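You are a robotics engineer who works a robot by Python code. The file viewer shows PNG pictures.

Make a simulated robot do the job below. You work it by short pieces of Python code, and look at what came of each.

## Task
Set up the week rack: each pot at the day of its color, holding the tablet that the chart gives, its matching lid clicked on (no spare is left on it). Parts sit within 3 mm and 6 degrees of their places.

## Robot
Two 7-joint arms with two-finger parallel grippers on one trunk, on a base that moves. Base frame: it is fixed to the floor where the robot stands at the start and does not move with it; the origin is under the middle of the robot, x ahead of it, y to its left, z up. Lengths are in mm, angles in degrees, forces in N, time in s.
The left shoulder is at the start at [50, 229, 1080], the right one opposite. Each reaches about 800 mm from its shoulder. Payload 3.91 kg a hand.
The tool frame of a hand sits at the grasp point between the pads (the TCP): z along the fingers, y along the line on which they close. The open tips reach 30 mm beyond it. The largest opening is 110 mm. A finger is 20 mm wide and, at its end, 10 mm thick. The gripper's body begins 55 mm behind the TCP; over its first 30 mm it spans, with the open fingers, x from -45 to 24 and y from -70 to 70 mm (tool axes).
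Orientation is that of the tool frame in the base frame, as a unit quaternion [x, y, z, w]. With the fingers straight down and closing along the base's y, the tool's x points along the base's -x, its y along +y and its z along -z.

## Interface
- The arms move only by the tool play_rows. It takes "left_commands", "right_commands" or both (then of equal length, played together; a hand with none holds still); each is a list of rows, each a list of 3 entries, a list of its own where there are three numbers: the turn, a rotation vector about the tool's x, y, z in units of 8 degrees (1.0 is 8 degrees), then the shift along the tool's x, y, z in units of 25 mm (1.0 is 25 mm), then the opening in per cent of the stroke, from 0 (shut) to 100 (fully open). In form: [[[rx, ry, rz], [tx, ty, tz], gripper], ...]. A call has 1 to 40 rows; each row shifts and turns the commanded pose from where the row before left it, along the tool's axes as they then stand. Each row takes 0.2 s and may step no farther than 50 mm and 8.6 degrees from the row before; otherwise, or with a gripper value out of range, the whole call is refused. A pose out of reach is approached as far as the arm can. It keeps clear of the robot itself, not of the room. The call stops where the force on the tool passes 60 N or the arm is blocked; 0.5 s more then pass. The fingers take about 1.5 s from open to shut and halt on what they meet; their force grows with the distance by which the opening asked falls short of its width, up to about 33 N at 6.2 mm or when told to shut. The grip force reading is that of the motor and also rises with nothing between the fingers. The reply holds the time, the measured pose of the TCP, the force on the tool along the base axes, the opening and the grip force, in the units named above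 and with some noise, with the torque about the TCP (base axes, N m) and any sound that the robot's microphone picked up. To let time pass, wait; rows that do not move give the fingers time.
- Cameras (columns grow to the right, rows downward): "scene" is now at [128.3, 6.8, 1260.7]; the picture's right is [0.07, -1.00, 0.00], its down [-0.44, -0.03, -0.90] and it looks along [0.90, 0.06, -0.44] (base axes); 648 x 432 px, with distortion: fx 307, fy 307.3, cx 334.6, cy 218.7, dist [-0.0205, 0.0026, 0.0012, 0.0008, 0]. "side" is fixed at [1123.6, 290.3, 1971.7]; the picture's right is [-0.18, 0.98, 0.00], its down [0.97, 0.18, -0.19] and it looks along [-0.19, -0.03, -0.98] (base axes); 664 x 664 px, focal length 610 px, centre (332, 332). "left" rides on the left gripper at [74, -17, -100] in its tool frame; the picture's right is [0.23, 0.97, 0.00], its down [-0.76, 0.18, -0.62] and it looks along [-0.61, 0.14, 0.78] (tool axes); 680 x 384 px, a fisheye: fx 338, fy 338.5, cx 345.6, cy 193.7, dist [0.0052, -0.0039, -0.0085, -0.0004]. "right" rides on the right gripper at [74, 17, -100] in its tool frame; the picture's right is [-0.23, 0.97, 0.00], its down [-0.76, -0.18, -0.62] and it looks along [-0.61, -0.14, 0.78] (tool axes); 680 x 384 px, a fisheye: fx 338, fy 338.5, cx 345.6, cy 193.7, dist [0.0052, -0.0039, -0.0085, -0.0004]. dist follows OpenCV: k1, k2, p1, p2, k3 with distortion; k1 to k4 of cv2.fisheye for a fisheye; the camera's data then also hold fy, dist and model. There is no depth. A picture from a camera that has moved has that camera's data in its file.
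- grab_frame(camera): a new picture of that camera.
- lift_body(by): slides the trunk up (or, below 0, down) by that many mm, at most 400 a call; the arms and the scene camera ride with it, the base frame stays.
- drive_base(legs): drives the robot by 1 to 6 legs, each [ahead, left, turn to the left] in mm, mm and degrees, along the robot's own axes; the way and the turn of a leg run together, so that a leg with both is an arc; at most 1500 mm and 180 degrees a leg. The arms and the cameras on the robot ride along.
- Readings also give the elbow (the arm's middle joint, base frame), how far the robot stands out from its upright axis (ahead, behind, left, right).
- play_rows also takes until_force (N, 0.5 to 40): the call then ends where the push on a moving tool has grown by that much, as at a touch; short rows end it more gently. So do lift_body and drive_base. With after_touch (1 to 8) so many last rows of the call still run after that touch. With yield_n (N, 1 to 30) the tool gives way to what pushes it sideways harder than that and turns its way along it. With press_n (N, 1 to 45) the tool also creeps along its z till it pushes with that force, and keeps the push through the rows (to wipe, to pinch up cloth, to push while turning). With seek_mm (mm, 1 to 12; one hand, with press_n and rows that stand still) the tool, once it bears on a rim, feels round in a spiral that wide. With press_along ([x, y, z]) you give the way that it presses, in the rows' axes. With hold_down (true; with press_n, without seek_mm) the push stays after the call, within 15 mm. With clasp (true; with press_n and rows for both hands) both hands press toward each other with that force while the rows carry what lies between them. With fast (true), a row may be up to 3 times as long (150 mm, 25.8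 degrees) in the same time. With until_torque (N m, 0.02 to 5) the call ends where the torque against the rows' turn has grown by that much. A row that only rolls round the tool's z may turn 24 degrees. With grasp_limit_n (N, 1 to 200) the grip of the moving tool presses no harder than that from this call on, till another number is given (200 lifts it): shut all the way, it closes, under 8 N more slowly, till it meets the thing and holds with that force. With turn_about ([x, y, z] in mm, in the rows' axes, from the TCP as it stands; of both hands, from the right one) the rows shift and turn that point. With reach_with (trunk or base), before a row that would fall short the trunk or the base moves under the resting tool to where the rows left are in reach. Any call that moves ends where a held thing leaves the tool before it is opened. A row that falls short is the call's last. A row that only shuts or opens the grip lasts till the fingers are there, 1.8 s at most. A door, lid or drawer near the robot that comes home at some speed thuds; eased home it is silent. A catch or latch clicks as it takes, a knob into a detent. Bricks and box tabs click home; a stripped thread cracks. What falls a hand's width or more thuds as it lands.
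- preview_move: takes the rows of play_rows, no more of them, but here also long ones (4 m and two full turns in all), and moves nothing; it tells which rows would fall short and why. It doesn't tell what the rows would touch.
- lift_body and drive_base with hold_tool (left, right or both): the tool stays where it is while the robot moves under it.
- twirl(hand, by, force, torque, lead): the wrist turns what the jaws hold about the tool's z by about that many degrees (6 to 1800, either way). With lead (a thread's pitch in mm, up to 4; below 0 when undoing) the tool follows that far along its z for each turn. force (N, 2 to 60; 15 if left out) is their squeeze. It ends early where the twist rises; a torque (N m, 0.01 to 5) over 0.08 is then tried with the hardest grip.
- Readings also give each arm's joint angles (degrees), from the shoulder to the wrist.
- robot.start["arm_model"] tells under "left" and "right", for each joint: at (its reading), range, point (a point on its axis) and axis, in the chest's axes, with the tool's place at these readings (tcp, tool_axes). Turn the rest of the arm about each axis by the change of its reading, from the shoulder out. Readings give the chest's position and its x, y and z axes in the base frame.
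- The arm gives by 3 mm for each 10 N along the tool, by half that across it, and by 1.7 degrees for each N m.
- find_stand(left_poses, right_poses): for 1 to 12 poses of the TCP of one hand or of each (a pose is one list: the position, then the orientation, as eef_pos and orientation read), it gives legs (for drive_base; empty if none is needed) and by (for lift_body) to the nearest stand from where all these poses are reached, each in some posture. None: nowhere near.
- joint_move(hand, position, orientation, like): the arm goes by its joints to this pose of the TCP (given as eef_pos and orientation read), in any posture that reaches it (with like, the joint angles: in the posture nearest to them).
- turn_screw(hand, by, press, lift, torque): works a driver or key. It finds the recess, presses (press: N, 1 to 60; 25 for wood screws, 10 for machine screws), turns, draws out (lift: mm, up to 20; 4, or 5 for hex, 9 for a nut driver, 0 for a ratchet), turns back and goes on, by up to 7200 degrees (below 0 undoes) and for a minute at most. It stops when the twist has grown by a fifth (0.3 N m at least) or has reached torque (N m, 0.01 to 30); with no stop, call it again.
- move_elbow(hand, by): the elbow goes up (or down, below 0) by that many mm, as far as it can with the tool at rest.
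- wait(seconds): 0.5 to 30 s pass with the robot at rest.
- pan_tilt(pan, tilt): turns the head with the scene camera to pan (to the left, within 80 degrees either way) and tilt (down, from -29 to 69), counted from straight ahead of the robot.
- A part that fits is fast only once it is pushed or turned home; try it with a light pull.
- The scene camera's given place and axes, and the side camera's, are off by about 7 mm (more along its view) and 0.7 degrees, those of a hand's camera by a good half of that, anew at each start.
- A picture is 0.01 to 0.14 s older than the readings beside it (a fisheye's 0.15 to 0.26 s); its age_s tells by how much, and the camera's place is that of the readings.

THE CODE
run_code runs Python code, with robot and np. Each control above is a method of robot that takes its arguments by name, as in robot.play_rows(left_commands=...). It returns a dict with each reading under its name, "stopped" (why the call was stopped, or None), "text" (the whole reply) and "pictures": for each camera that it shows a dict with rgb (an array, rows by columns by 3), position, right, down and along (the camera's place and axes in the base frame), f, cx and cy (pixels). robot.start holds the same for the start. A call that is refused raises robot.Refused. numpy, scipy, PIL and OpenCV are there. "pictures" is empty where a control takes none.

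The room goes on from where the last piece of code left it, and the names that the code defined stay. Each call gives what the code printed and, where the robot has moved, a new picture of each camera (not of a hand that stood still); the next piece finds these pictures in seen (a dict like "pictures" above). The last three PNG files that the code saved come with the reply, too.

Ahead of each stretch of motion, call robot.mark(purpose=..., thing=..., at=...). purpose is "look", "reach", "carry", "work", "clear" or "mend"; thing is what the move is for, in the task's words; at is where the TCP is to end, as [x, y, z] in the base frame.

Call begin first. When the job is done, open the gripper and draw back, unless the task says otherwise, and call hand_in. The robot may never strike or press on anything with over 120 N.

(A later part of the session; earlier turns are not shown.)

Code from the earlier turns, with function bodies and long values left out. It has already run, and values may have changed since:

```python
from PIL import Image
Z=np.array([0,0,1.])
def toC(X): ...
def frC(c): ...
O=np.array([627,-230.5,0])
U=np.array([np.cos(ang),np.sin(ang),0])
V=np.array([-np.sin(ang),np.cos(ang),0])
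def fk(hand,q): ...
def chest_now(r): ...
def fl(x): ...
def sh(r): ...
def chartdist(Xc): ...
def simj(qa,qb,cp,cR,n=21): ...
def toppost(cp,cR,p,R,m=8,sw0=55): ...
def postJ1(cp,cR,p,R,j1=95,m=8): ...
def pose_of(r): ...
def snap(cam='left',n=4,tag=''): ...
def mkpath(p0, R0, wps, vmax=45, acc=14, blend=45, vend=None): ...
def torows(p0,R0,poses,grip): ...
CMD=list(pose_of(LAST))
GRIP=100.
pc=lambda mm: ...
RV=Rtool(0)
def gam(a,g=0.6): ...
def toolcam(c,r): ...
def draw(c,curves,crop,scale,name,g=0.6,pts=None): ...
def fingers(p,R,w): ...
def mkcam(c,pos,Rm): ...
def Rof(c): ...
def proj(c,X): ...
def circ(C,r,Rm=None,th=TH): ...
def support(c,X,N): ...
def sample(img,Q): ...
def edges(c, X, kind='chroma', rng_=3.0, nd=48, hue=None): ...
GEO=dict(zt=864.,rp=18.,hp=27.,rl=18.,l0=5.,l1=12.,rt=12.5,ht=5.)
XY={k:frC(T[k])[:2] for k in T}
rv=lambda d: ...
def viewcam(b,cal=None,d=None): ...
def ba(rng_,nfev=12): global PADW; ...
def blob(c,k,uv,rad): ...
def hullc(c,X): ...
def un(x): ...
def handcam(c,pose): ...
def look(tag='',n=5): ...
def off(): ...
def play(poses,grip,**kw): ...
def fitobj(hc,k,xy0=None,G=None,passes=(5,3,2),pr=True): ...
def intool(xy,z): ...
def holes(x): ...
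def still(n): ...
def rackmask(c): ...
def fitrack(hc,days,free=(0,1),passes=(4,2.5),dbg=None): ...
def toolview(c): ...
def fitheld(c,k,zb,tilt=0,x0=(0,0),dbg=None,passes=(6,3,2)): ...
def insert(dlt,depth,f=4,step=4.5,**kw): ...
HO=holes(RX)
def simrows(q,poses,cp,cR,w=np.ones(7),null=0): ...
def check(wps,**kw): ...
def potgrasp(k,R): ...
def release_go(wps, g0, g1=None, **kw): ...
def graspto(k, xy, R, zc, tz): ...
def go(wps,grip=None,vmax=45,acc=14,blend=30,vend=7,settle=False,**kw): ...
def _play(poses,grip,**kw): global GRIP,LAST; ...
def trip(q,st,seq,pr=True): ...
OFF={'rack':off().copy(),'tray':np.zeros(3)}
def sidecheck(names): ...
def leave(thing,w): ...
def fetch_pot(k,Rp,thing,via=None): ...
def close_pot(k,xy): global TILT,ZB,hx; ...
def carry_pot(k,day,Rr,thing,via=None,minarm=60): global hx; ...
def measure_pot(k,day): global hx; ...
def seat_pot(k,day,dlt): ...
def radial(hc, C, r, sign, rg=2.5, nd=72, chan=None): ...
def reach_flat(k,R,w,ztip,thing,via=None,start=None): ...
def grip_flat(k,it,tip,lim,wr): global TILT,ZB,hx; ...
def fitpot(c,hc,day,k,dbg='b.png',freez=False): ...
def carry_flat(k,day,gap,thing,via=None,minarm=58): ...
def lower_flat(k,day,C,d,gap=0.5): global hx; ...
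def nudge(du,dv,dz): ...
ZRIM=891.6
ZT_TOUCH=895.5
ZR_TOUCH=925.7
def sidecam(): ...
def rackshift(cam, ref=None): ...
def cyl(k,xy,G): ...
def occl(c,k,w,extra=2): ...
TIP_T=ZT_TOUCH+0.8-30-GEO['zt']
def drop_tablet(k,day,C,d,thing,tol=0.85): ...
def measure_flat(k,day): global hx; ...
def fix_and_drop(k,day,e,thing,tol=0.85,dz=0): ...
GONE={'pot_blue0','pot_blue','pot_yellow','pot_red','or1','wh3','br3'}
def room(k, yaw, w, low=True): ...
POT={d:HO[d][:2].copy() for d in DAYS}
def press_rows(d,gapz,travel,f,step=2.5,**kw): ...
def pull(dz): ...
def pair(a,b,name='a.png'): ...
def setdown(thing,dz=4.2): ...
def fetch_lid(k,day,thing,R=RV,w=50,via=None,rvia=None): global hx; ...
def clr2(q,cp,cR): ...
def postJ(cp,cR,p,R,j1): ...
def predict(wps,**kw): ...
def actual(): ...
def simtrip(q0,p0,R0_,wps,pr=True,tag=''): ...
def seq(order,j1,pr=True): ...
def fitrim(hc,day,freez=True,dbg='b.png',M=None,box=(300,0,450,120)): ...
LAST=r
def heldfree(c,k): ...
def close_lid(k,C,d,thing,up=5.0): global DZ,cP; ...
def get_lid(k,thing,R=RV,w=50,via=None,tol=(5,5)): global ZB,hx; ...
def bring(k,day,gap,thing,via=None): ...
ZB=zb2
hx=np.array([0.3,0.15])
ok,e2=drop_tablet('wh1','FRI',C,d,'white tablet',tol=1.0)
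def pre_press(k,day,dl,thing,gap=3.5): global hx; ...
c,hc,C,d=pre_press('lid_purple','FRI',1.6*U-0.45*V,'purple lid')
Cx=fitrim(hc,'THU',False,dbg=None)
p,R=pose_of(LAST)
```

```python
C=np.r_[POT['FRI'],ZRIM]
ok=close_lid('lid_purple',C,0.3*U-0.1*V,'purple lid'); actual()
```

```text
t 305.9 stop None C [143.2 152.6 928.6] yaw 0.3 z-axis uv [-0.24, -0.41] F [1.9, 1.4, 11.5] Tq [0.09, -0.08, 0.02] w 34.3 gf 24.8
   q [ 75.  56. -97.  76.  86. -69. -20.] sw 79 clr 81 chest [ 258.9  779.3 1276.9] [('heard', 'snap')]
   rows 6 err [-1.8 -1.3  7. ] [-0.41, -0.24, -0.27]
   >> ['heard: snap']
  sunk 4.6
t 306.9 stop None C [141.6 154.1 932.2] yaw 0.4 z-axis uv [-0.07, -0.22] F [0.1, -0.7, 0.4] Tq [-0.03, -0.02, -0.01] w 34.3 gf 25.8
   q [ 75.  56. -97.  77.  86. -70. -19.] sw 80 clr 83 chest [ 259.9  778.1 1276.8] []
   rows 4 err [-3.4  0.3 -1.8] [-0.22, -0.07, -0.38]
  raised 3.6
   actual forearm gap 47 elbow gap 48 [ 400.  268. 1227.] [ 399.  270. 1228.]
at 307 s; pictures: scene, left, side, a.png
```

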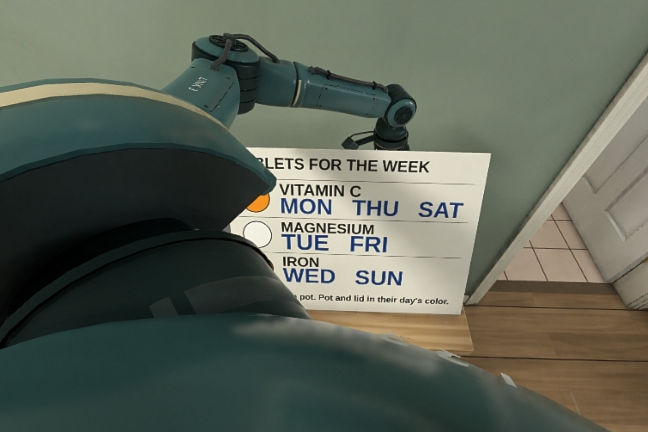

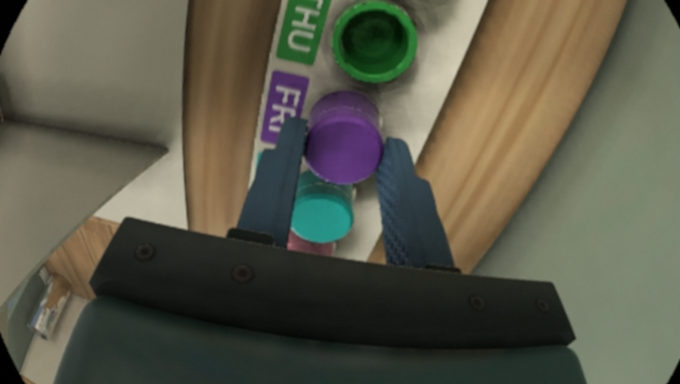

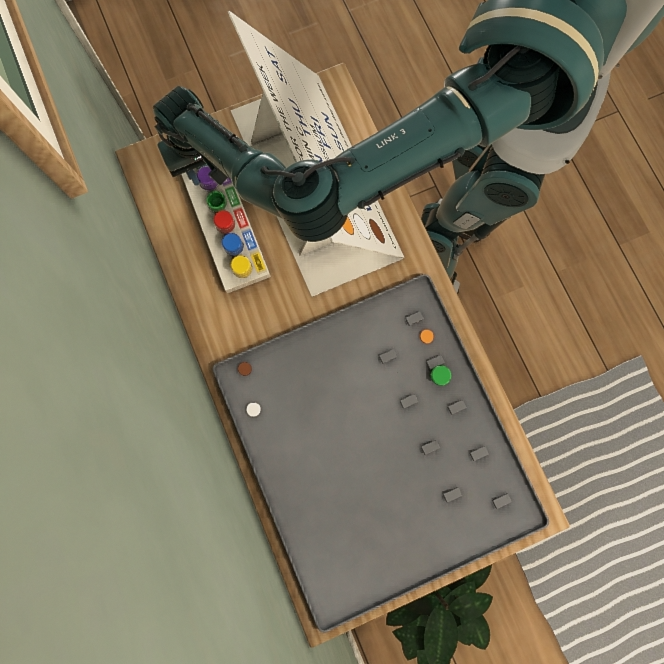

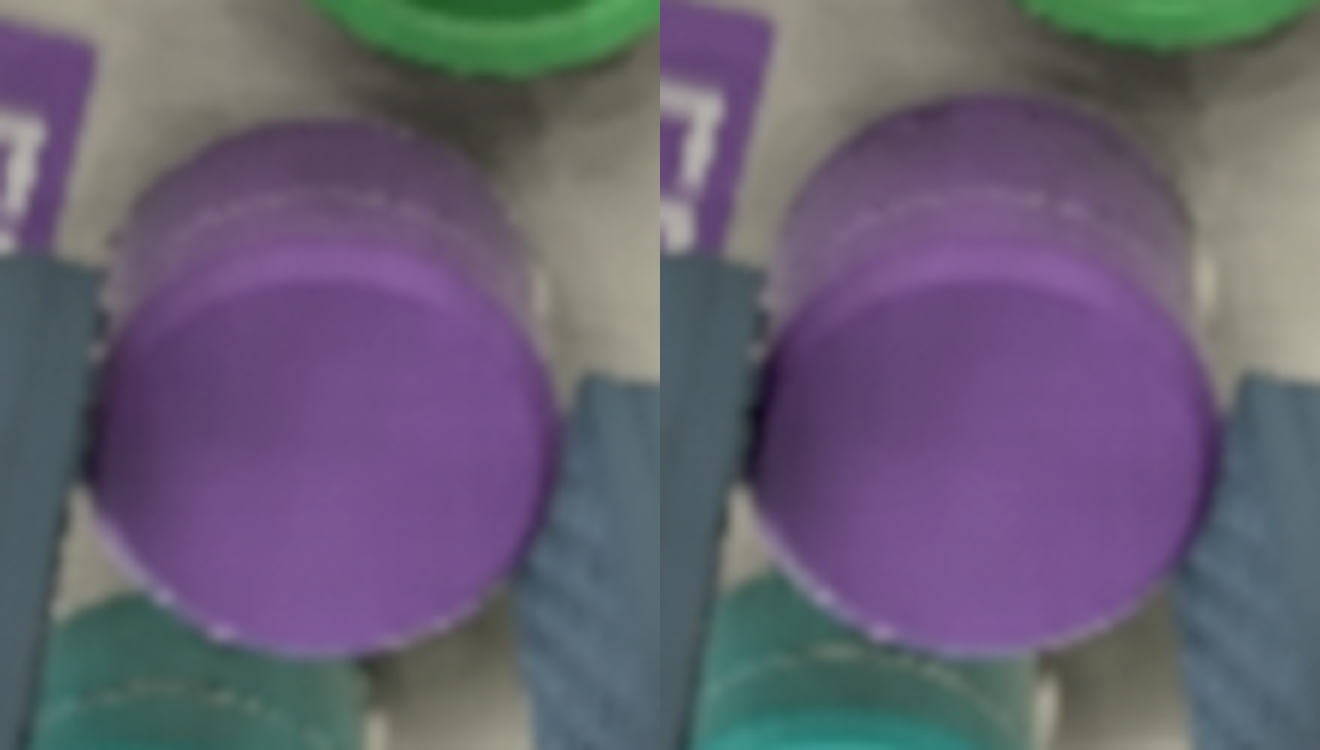

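```python
r=setdown('purple lid',4.2)
c,hc=look('purple done'); draw(hc,[],(290,60,420,200),6,'b.png',g=.7)
OFF['tray']=-2.6*U+0.8*V-0.2*Z
g=toC(np.r_[XY['or3'],GEO['zt']+37]-OFF['tray']); cur=toC(CMD[0])
wps=[([cur[0],cur[1],966],RV),([455,150,970],RV),([550,195,968],RV),([g[0],g[1],952],RV),(g,RV)]
kk=predict(wps,blend=30,vend=7)
ps=mkpath(CMD[0],CMD[1],[(frC(w[0]),w[1]) for w in wps],45,14,30,7)
t=robot.preview_move(left_commands=torows(CMD[0],CMD[1],ps,pc(40)))['text']; print(t); assert 'every row is in reach' in t and kk['fg']>30
c,hc,xy,it=reach_flat('or3',RV,40,7,'orange tablet',via=[([550,195,968],RV)]); actual()
```

```text
t 307.8 stop None C [141.6 153.4 928.9] yaw 0.5 z-axis uv [-0.07, -0.22] F [0.2, 0.1, -0.1] Tq [0.0, 0.02, -0.01] w 48.1 gf 0.1
   q [ 75.  56. -97.  76.  86. -69. -19.] sw 80 clr 82 chest [ 259.9  778.1 1276.8] []
   rows 3 err [-3.4 -0.4 -0.9] [-0.22, -0.07, -0.49]
  plan rows 20 end q [  74.  141. -133.  123.   67.  -40.  -54.] margin 2(j2) arm clr min 89 end 185 hand-chart 31 wall 73 err 0.0
   forearm gap min 53 end 149 | elbow gap min 53 end 377 | elbow end [ 680.  570. 1327.]
every row is in reach
  plan rows 20 end q [  74.  141. -133.  123.   67.  -40.  -54.] margin 2(j2) arm clr min 89 end 185 hand-chart 31 wall 73 err 0.0
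t 312.5 stop None C [583.6 410.4 900.8] yaw 0.5 z-axis uv [-0.07, -0.22] F [-0.1, -0.1, -0.4] Tq [0.0, -0.03, 0.02] w 40.3 gf 0.0
   q [  58.  130. -131.  123.   63.  -24.  -39.] sw 27 clr 183 chest [ 260.   778.2 1278.8] []
   rows 22 err [-2.9  1.   0.4] [-0.22, -0.07, -0.49]
  fit or3 [583.6 409.3] moved [-0.3 -0.9] n 48 rms 0.37 dr 0.24 st 29
  in tool [ 0.1  0.9 37.6]
   actual forearm gap 147 elbow gap 340 [ 661.  497. 1368.] [ 659.  498. 1368.]
at 313 s; pictures: scene, left, side, b.png, a.png
```

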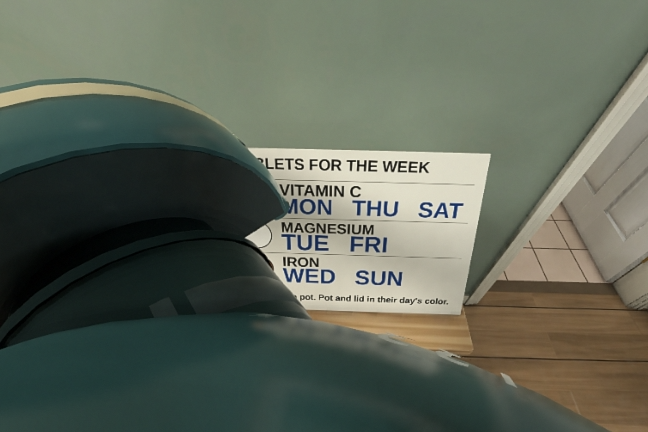

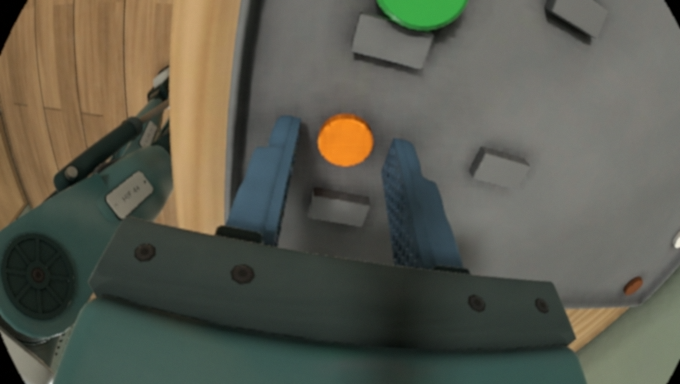

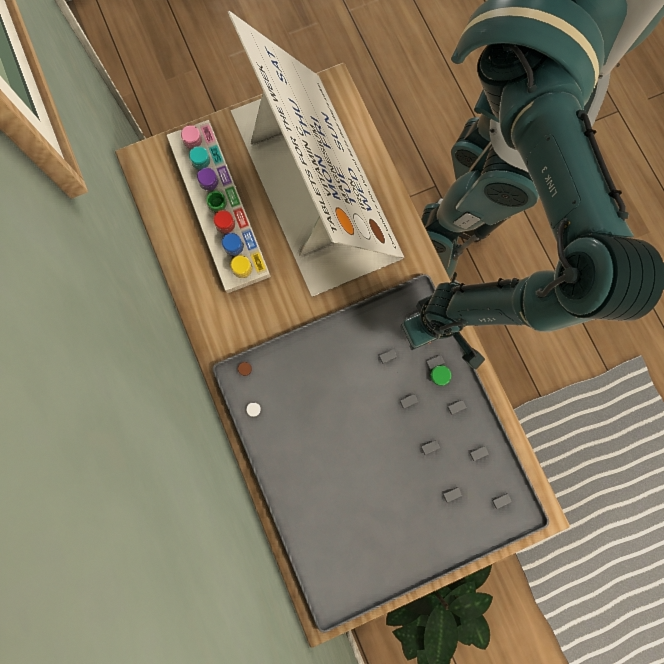

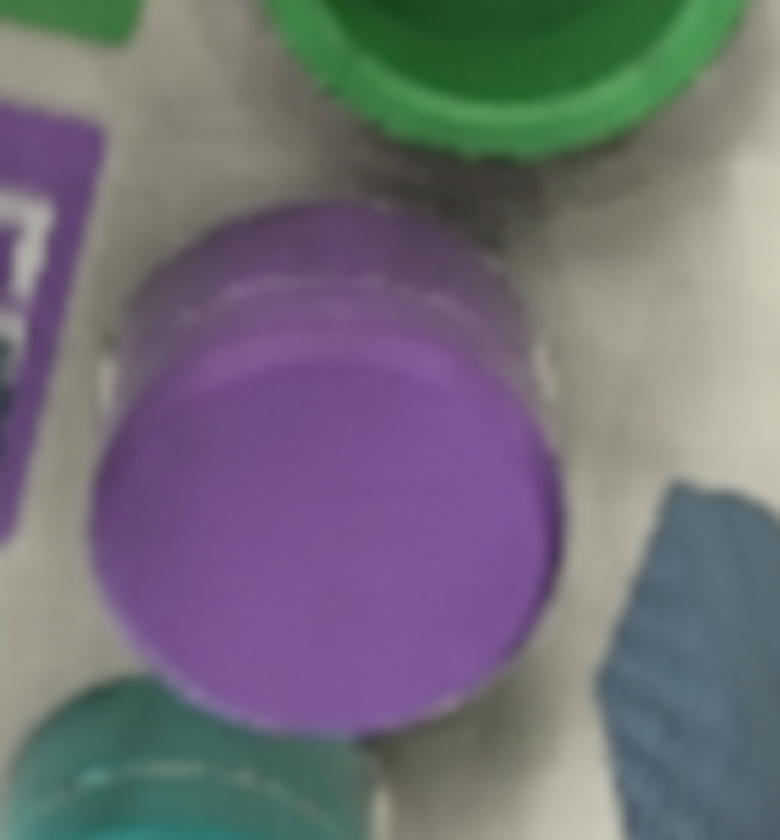

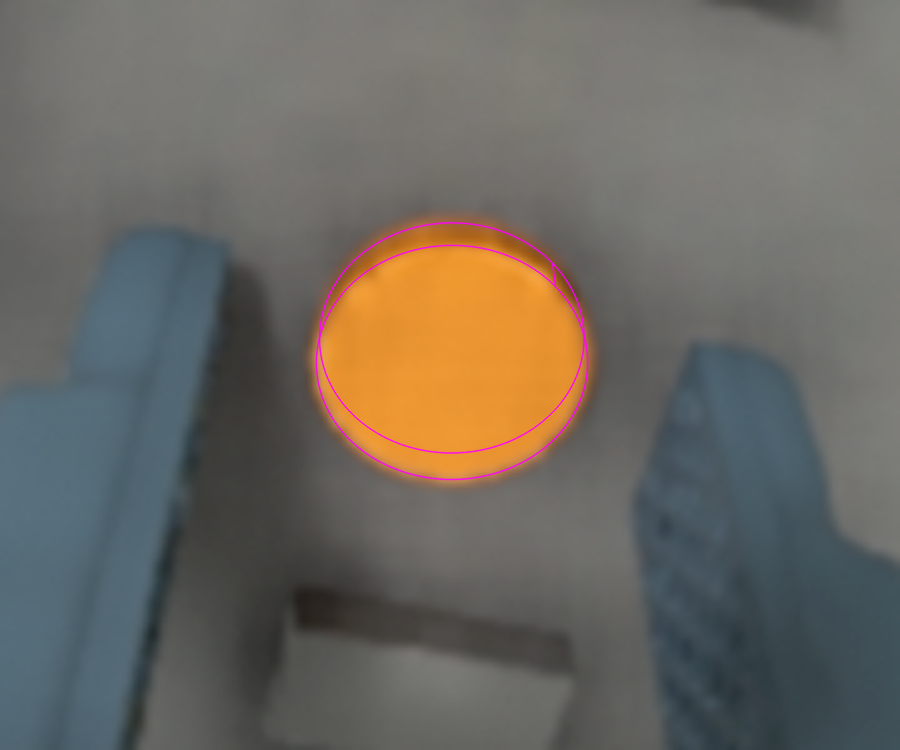

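```python
c,hc=grip_flat('or3',it,TIP_T+.3,10,(22,26)); hx[1]=0.15; GONE.add('or3')
zb2=max(.5*(ZB+CMD[0][2]-GEO['zt']),32.4); hx[0]-=0.53*(zb2-ZB); ZB=zb2; print(ZB,hx,LAST['left_ft_force'])
POT['THU']=HO['THU'][:2]+(1.0*U+0.9*V)[:2]; OFF['rack']=-3.0*U-0.4*V-0.2*Z
cur=toC(CMD[0]); h=toC(np.r_[POT['THU'],ZRIM+8.5]-RV@[hx[0],hx[1],ZB]-OFF['rack'])
base=[([cur[0],cur[1],956],RV),([550,195,968],RV),([455,149,968],RV)]
for ext in ([],[([h[0],h[1],966],RV)],[([h[0],h[1],966],RV),(h,RV)],[([h[0],h[1],966],RV),(h,RV),(h-[0,0,8.5],RV)]):
    kk=predict(base+ext,blend=28,vend=7)
```

```text
t 314.8 stop None C [583.9 408.9 895.9] yaw 0.4 z-axis uv [-0.07, -0.22] F [0.0, 0.2, 0.0] Tq [-0.03, -0.02, 0.02] w 24.1 gf 9.5
   q [  58.  129. -132.  122.   62.  -24.  -38.] sw 26 clr 182 chest [ 259.9  778.1 1278.8] []
   rows 3 err [-2.7  0.5 -0.3] [-0.22, -0.07, -0.38]
  held or3 [0.52, 0.08] dr 0.43 rms 0.40 n 42 st 24
  ZB 32.7
32.824102082281854 [0.4 0.1] [0.0, 0.2, 0.0]
  plan rows 13 end q [ 50. 102. -81.  93.  97. -59. -51.] margin 12(j2) arm clr min 122 end 122 hand-chart 30 wall 71 err 0.0
   forearm gap min 86 end 86 | elbow gap min 213 end 213 | elbow end [ 601.  363. 1310.]
  plan rows 18 end q [ 60.  65. -72.  85.  79. -80. -22.] margin 13(j2) arm clr min 79 end 79 hand-chart 36 wall 71 err 0.1
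   forearm gap min 43 end 43 | elbow gap min 38 end 38 | elbow end [ 456.  281. 1211.]
  plan rows 19 end q [ 58.  63. -73.  83.  77. -76. -23.] margin 13(j2) arm clr min 63 end 63 hand-chart 32 wall 72 err 0.0
   forearm gap min 27 end 27 | elbow gap min 23 end 23 | elbow end [ 450.  282. 1200.]
  plan rows 19 end q [ 57.  63. -73.  82.  77. -75. -23.] margin 13(j2) arm clr min 59 end 59 hand-chart 34 wall 71 err 0.0
   forearm gap min 23 end 23 | elbow gap min 19 end 19 | elbow end [ 448.  283. 1197.]
at 315 s; pictures: scene, left, side, a.png
```

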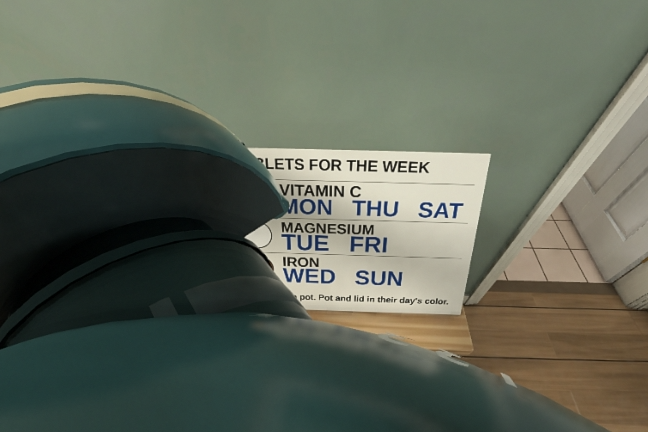

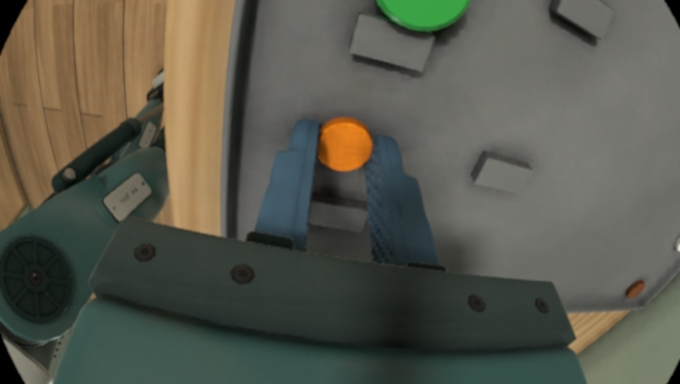

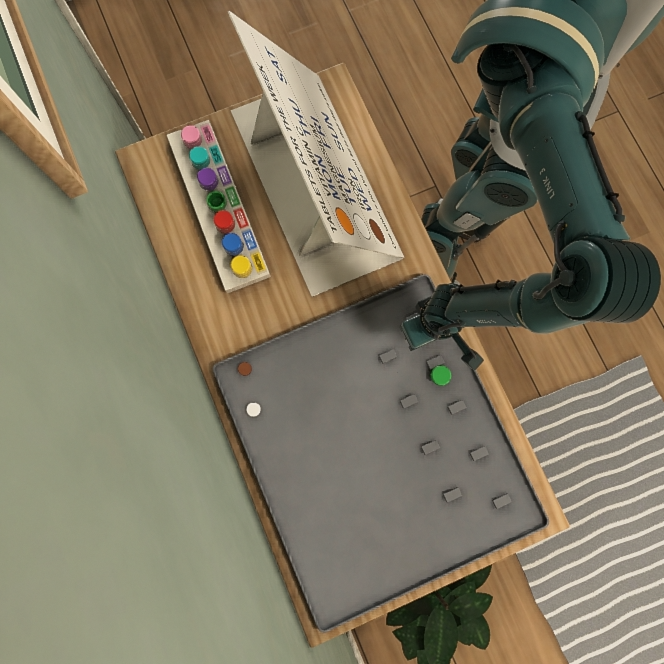

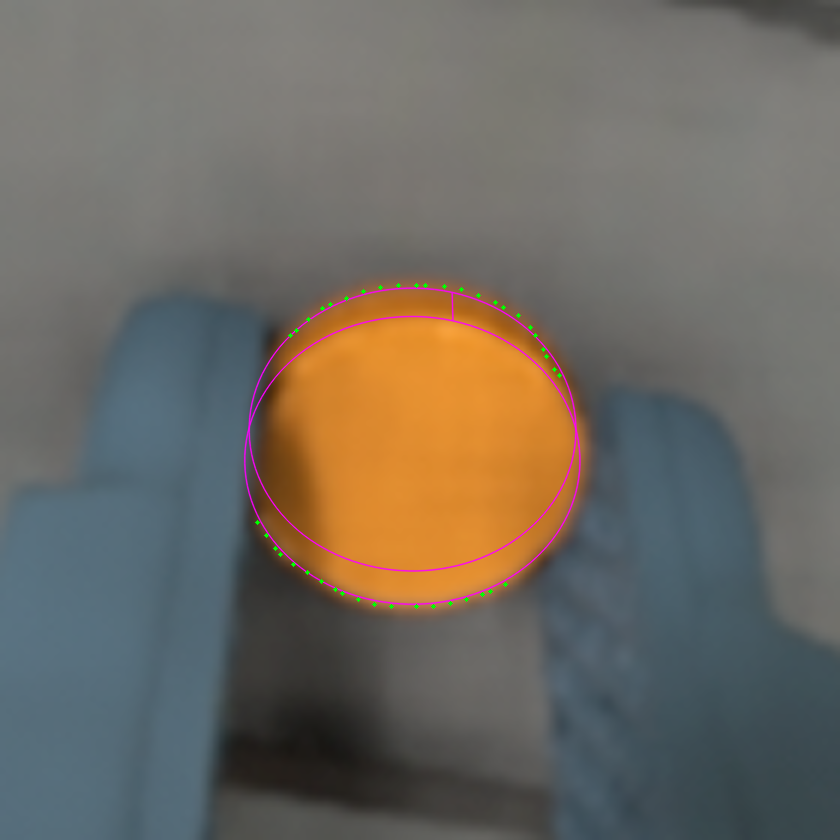

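```python
cp,cR=chest_now(LAST)
for gate in ([455,160,975],[400,160,975],[350,160,975]):
    kk=check([([cur[0],cur[1],956],RV),([550,195,968],RV)]+([([455,152,970],RV)] if gate[0]<455 else [])+[(gate,RV)],blend=28,vend=12); qa=kk['q'][-1]
    qb=postJ(cp,cR,frC([h[0],h[1],962]),RV,76); print(np.round(qa),np.round(qb))
    o=simj(qa,qb,cp,cR,11); print(np.round(o))
    print([round(float(np.degrees(np.arccos(-(cR@fk('left',qa+(qb-qa)*s)[1])[2,2]))),1) for s in np.linspace(0,1,6)])
```

```text
plan rows 11 end q [ 49. 104. -81.  96.  97. -59. -50.] margin 13(j2) arm clr min 119 end 119 hand-chart 24 wall 82 err 0.0
[ 49. 104. -81.  96.  97. -59. -50.] [ 76.  66. -94.  85.  86. -73. -21.]
[[455. 160. 975. 119.  34.  88. 943.]
 [431. 158. 964. 109.  36.  84. 932.]
 [406. 157. 956. 101.  36.  80. 923.]
 [380. 156. 949.  94.  37.  77. 916.]
 [354. 154. 945.  90.  38.  75. 911.]
 [327. 153. 943.  87.  39.  74. 908.]
 [299. 153. 942.  87.  40.  73. 908.]
 [272. 152. 944.  88.  40.  74. 910.]
 [244. 152. 948.  91.  40.  75. 915.]
 [217. 152. 954.  94.  40.  77. 921.]
 [190. 153. 962.  98.  39.  81. 930.]]
[nan, 2.3, 3.6, 3.6, 2.5, nan]
  plan rows 12 end q [ 50.  98. -77.  98.  92. -64. -41.] margin 13(j2) arm clr min 105 end 105 hand-chart 34 wall 77 err 0.0
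[ 50.  98. -77.  98.  92. -64. -41.] [ 76.  66. -94.  85.  86. -73. -21.]
[[400. 160. 975. 105.  34.  88. 943.]
 [381. 159. 967.  99.  34.  85. 934.]
 [361. 158. 960.  94.  35.  83. 927.]
 [341. 157. 955.  91.  36.  80. 922.]
 [320. 157. 951.  89.  36.  79. 918.]
 [298. 156. 949.  88.  37.  78. 916.]
 [277. 155. 949.  88.  37.  77. 915.]
 [255. 154. 950.  90.  38.  77. 916.]
 [233. 154. 952.  92.  39.  78. 919.]
 [212. 153. 956.  94.  39.  79. 924.]
 [190. 153. 962.  98.  39.  81. 930.]]
[nan, 1.8, 2.8, 2.9, 1.9, nan]
  plan rows 13 end q [ 52.  92. -74.  98.  88. -68. -34.] margin 13(j2) arm clr min 99 end 99 hand-chart 34 wall 77 err 0.0
[ 52.  92. -74.  98.  88. -68. -34.] [ 76.  66. -94.  85.  86. -73. -21.]
[[350. 160. 975.  99.  34.  88. 943.]
 [335. 160. 969.  95.  34.  86. 937.]
 [320. 159. 964.  93.  34.  84. 931.]
 [304. 159. 960.  91.  34.  83. 927.]
 [288. 158. 957.  89.  35.  82. 924.]
 [272. 158. 955.  89.  35.  81. 922.]
 [255. 157. 954.  89.  36.  80. 921.]
 [239. 156. 954.  90.  36.  80. 921.]
 [222. 155. 956.  92.  37.  80. 923.]
 [206. 154. 958.  95.  38.  80. 926.]
 [190. 153. 962.  98.  39.  81. 930.]]
[nan, 1.4, 2.2, 2.3, 1.5, nan]
at 315 s; pictures: none, as the robot has not moved
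```

```python
def bring2(k,day,gap,thing,via=None):
    global LAST
    cur=toC(CMD[0]); h=toC(np.r_[POT[day],ZRIM+gap]-RV@[hx[0],hx[1],ZB]-OFF['rack'])
    wps=[([cur[0],cur[1],956],CMD[1])]+(via or [])+[([455,149,968],RV),([h[0],h[1],968],RV),(h,RV)]
    kk=predict(wps,blend=28,vend=7); assert kk['fg']>25 and kk['eg']>25 and kk['wall']>12 and kk['chart']>20 and kk['err']<1.5
    robot.mark(purpose='carry',thing=thing,at=fl(frC(h-[0,0,gap])))
    r=go(wps,settle=True,blend=28); assert not r['stopped'] and r['left_grip_width']>22; actual()
    kk=predict([(h-[0,0,gap+(5 if k[:3]=='lid' else 0)],RV)])
    if min(kk['fg'],kk['eg'])<23:
        r=robot.move_elbow(hand='left',by=25); LAST=r; sh(r); assert not r['stopped']; actual()
    return measure_flat(k,day)
c,hc,C,d=bring2('or3','THU',16,'orange tablet',via=[([550,195,968],RV)])
Cf=fitpot(c,hc,'THU','or3',dbg=None,freez=True)
```

```text
plan rows 19 end q [ 58.  64. -73.  83.  78. -77. -23.] margin 13(j2) arm clr min 67 end 67 hand-chart 32 wall 72 err 0.0
   forearm gap min 31 end 31 | elbow gap min 26 end 26 | elbow end [ 452.  282. 1203.]
t 319.3 stop None C [187.5 153.  940.4] yaw 0.4 z-axis uv [-0.07, -0.22] F [0.4, -0.3, 0.6] Tq [-0.01, 0.02, -0.02] w 24.0 gf 9.1
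   q [ 58.  64. -73.  83.  78. -77. -22.] sw 90 clr 67 chest [ 260.   778.2 1278.6] []
   rows 21 err [-2.6  0.5 -0.2] [-0.22, -0.07, -0.38]
   actual forearm gap 31 elbow gap 26 [ 450.  282. 1203.] [ 448.  281. 1202.]
  plan rows 2 end q [ 57.  63. -74.  82.  77. -75. -23.] margin 39(j6) arm clr min 60 end 60 hand-chart 34 wall 74 err 0.1
   forearm gap min 24 end 24 | elbow gap min 20 end 20 | elbow end [ 448.  283. 1197.]
t 320.2 stop None C [187.7 153.2 940.3] yaw 0.5 z-axis uv [-0.03, -0.11] F [0.5, 0.4, 1.7] Tq [0.0, 0.0, 0.01] w 24.0 gf 9.0
   q [ 68.  64. -87.  83.  82. -72. -21.] sw 83 clr 83 chest [ 258.4  777.3 1282.7] []
   actual forearm gap 47 elbow gap 48 [ 444.  275. 1226.] [ 441.  278. 1227.]
  held or3 [0.68, 0.12] dr 0.84 rms 0.33 n 42 st 22
  slip [ 0.3 -0. ]
  pot THU [187.94, 152.55, 891.6] vs hole [1.4 1.6] [(26, 0.01, 0.15), (2, 0.02, 0.04), (18, -0.05, 0.09)]
  pot-part [-0.34, -0.41, -15.88]
  pot THU [187.83, 152.52, 891.32] vs hole [1.3 1.5] [(26, 0.0, 0.15), (2, -0.03, 0.03), (18, -0.05, 0.09)]
at 320 s; pictures: scene, left, side, a.png, b.png
```

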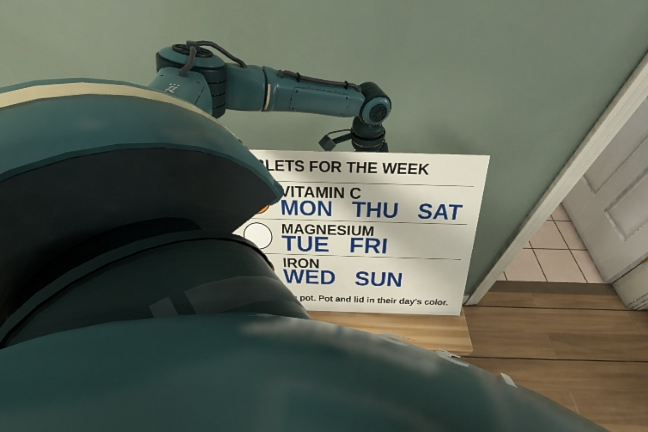

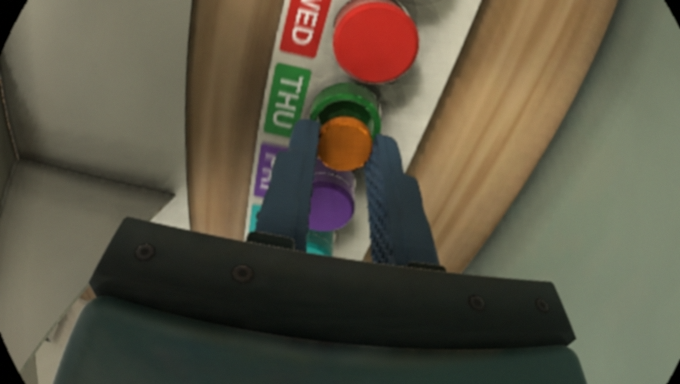

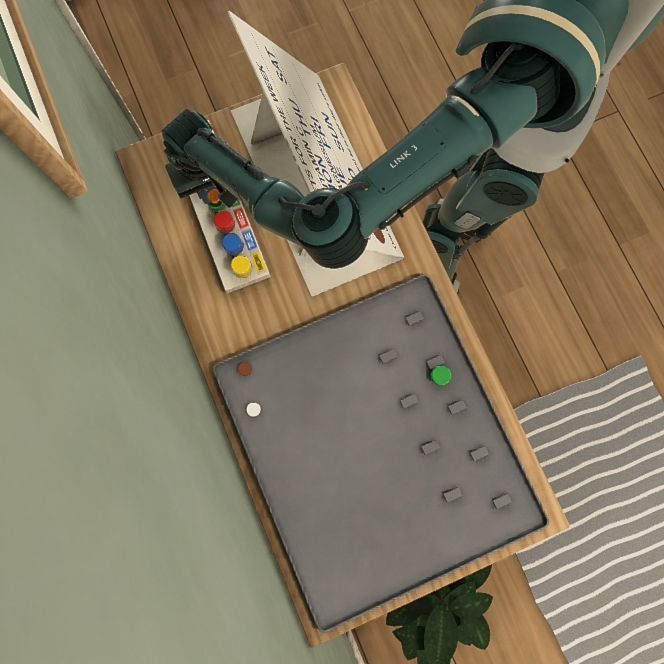

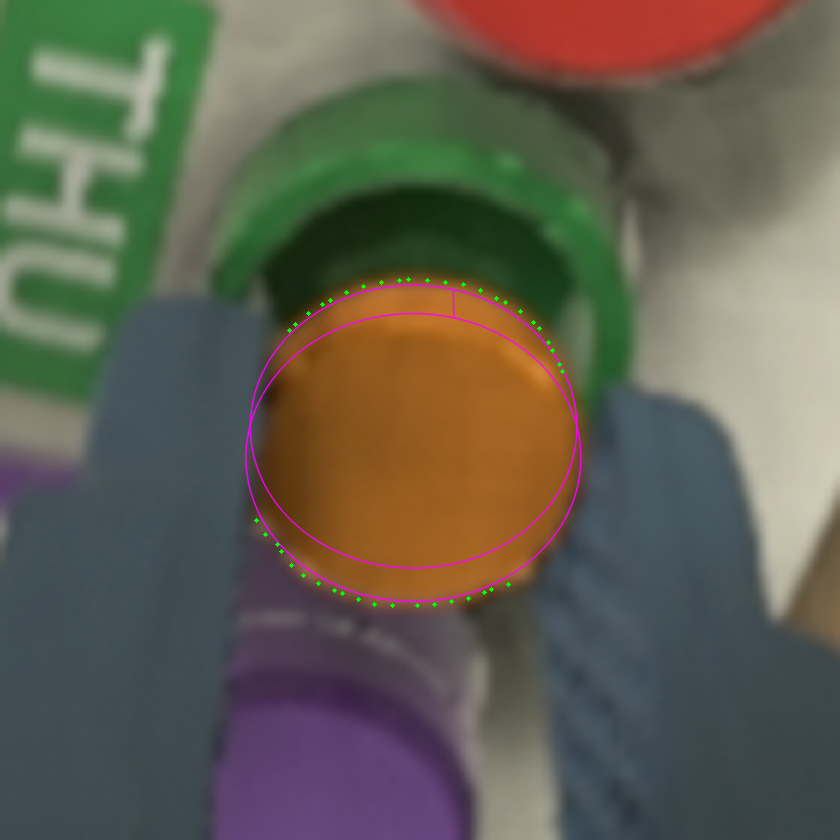

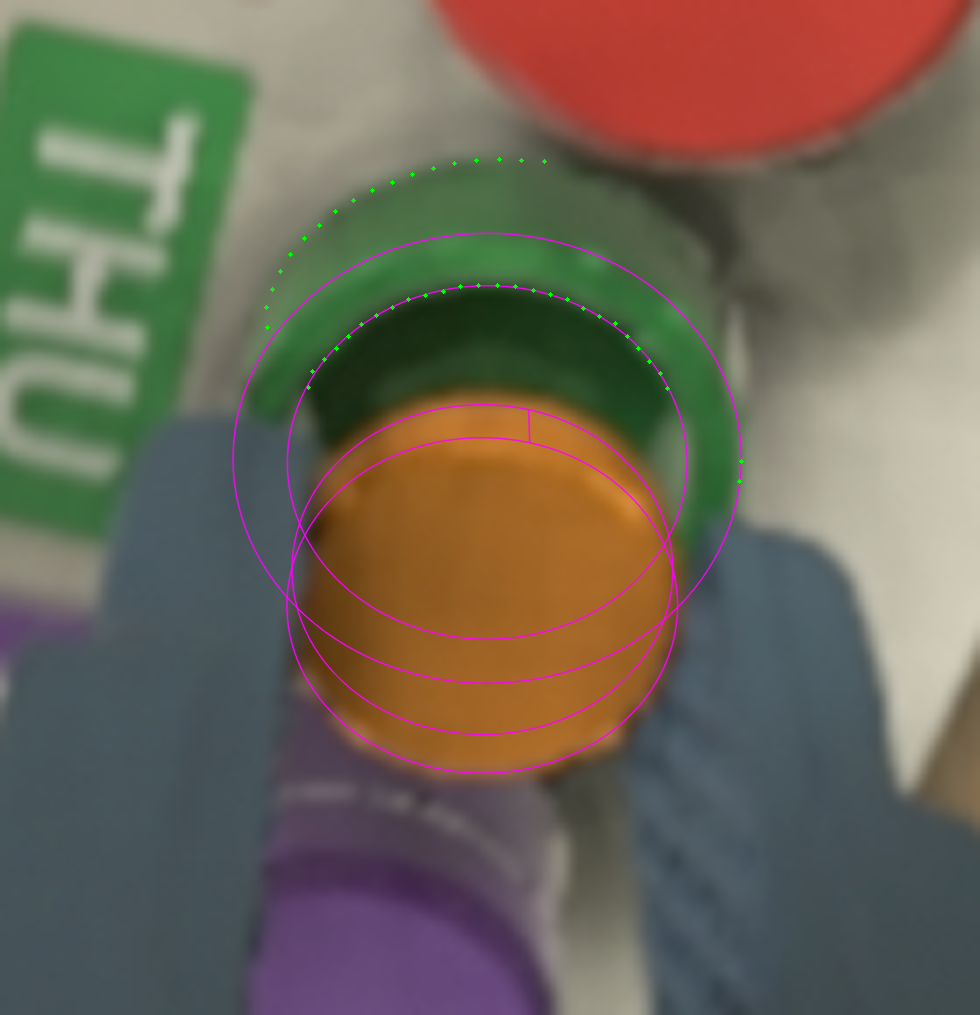

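```python
d=-0.7*U-0.6*V-15.7*Z
ok,e2=drop_tablet('or3','THU',C,d,'orange tablet',tol=1.0); actual()
if ok:
    c,hc=look('THU open'); Cp=fitrim(hc,'THU',True,dbg=None); Cp=fitrim(hc,'THU',False,dbg=None); POT['THU']=Cp[:2]
```

```text
t 321.3 stop None C [188.3 151.6 926.5] yaw 0.4 z-axis uv [-0.07, -0.22] F [0.4, 0.1, -0.4] Tq [0.0, 0.0, 0.02] w 24.0 gf 9.0
   q [ 67.  63. -87.  81.  82. -70. -22.] sw 82 clr 77 chest [ 258.4  777.3 1282.7] []
   rows 5 err [-1.1 -0.3 -0.9] [-0.22, -0.07, -0.38]
   >> ['left_mean force: [0.11, 0.39, -0.01]']
  by reading [-0.93, 1.26, -2.08]
  pot THU [188.52, 151.74, 891.6] vs hole [2.  0.7] [(17, -0.13, 0.25), (6, -0.97, 0.27), (17, -0.03, 0.05)]
  by picture [-0.35, 0.44, -2.08]
t 322.1 stop None C [188.3 151.6 926.6] yaw 0.4 z-axis uv [-0.03, -0.11] F [0.0, -0.4, 0.9] Tq [0.01, 0.02, -0.01] w 40.2 gf 0.0
   q [ 67.  63. -87.  81.  82. -70. -22.] sw 82 clr 77 chest [ 258.3  777.2 1282.7] []
   rows 1 err [-1.1 -0.3 -0.8] [-0.11, -0.03, -0.38]
   >> ['left_mean force: [0.26, -0.13, -0.21]']
   actual forearm gap 41 elbow gap 42 [ 440.  275. 1221.] [ 442.  276. 1221.]
  rim THU [188.45, 151.81, 891.16] vs hole [1.9 0.8] [(46, -0.03, 0.55), (44, -0.15, 0.54)]
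  rim THU [188.7, 151.87, 891.6] vs hole [2.1 0.9] [(46, 0.07, 0.54), (44, -0.05, 0.56)]
at 322 s; pictures: scene, left, side, b.png, c.png
```

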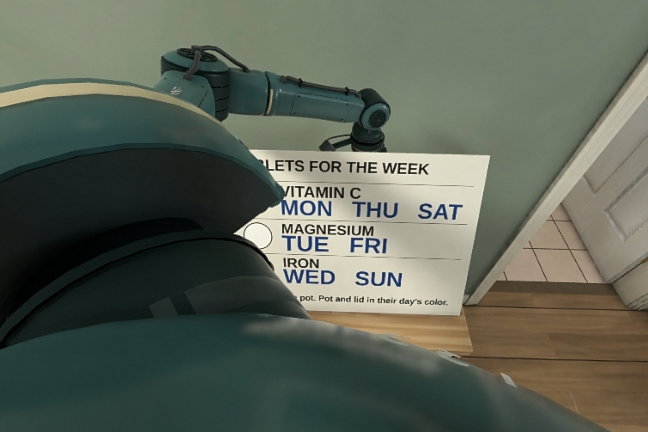

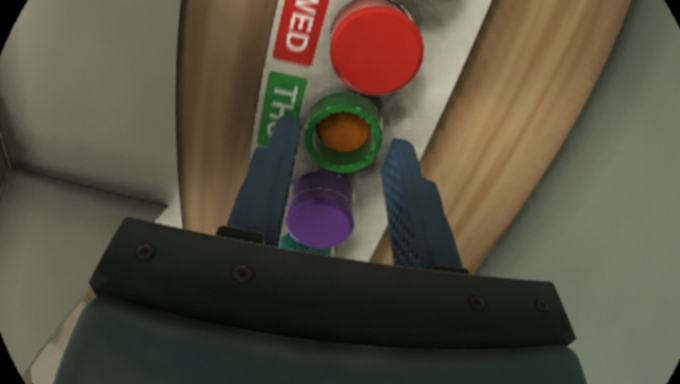

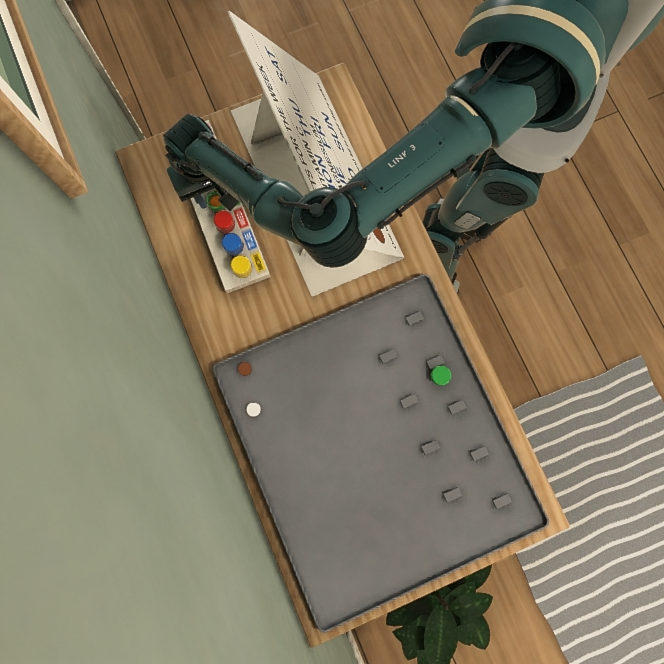

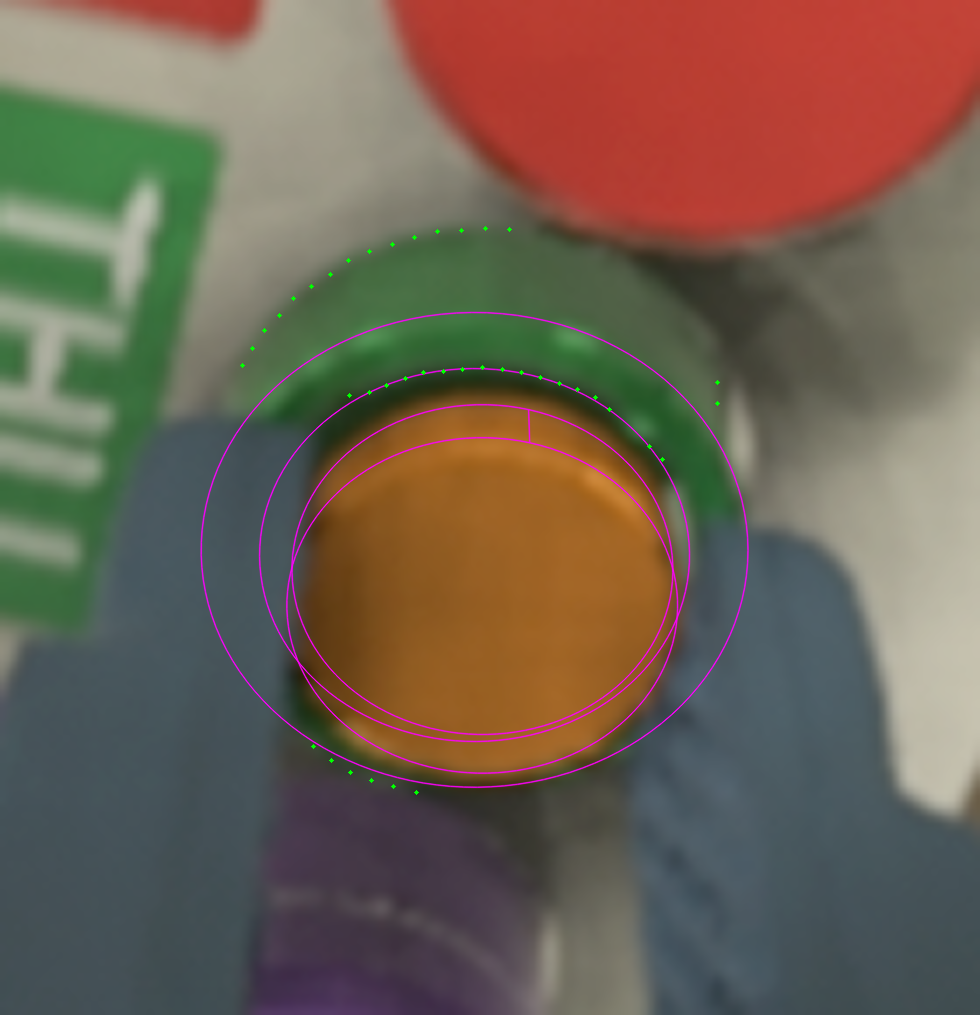

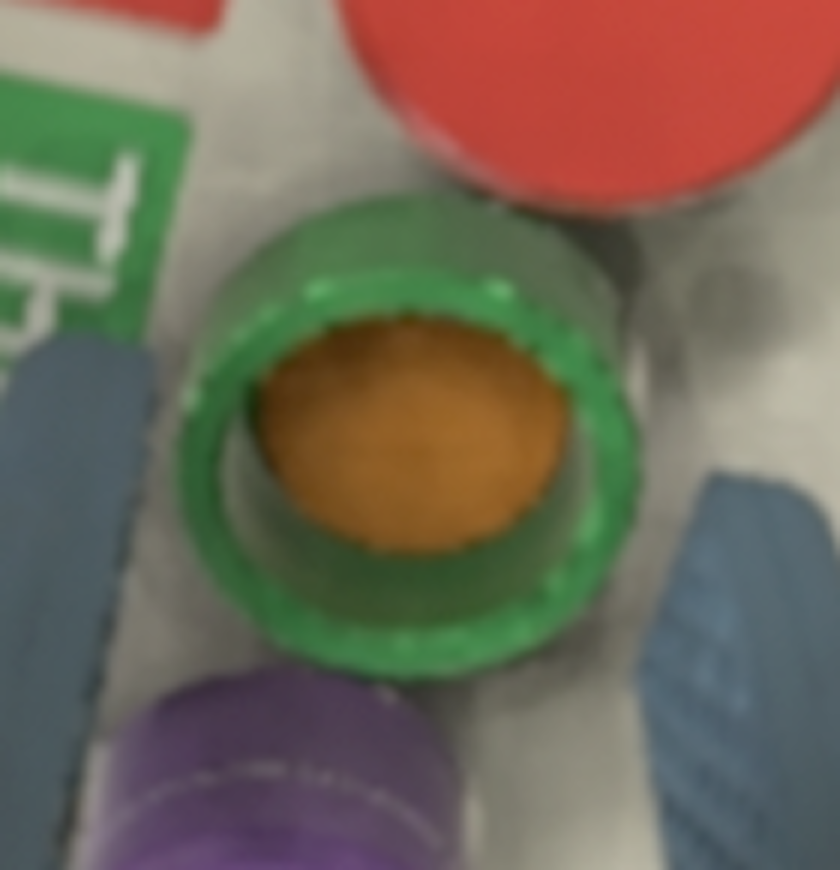

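```python
OFF['tray']=-2.4*U+0.8*V+0.1*Z
g=toC(np.r_[XY['lid_green'],GEO['zt']+42.5]-OFF['tray']); cur=toC(CMD[0])
wps=[([cur[0],cur[1],966],RV),([455,150,968],RV),([570,195,958],RV),([g[0],g[1],938],RV),(g,RV)]
kk=predict(wps,blend=30,vend=7); assert kk['chart']>20 and kk['fg']>30 and kk['err']<1.5
ps=mkpath(CMD[0],CMD[1],[(frC(w[0]),w[1]) for w in wps],45,14,22,7)
t=robot.preview_move(left_commands=torows(CMD[0],CMD[1],ps,pc(48)))['text']; print(t); assert 'every row is in reach' in t
print(np.round([toC(p) for p,_ in ps[-7:]]))
robot.mark(purpose='reach',thing='green lid',at=fl(frC(g)))
r=go(wps,pc(48),settle=True,blend=22); assert not r['stopped']; OFF['tray']=off().copy()
k='lid_green'; c,hc=look('at '+k); xy=fitobj(hc,k); it=intool(xy,GEO['zt']); print('  in tool',it)
draw(hc,[cyl(k,xy,GEO)],(255,70,435,240),5,'a.png',g=.8); actual()
```

```text
plan rows 19 end q [  65.  137. -134.  109.   92.  -27.  -79.] margin 7(j2) arm clr min 83 end 251 hand-chart 36 wall 72 err 0.0
   forearm gap min 47 end 215 | elbow gap min 48 end 368 | elbow end [ 670.  539. 1362.]
every row is in reach
[[614. 292. 949.]
 [631. 329. 945.]
 [645. 360. 942.]
 [656. 385. 939.]
 [662. 399. 926.]
 [663. 400. 913.]
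 [663. 400. 906.]]
t 326.5 stop None C [658.1 400.8 905. ] yaw 0.4 z-axis uv [-0.07, -0.22] F [0.0, -0.2, -0.3] Tq [0.0, 0.0, 0.02] w 47.9 gf 0.0
   q [  56.  132. -133.  110.   98.  -19.  -78.] sw 22 clr 247 chest [ 258.7  778.1 1279.7] []
   rows 21 err [-4.7  0.7 -0.6] [-0.22, -0.07, -0.38]
  fit lid_green [660.2 399.2] moved [-0.1 -1.7] n 45 rms 0.41 dr -0.37 st 14
  in tool [ 2.2  1.5 41.8]
   actual forearm gap 211 elbow gap 348 [ 659.  504. 1377.] [ 660.  504. 1379.]
at 327 s; pictures: scene, left, side, a.png
```

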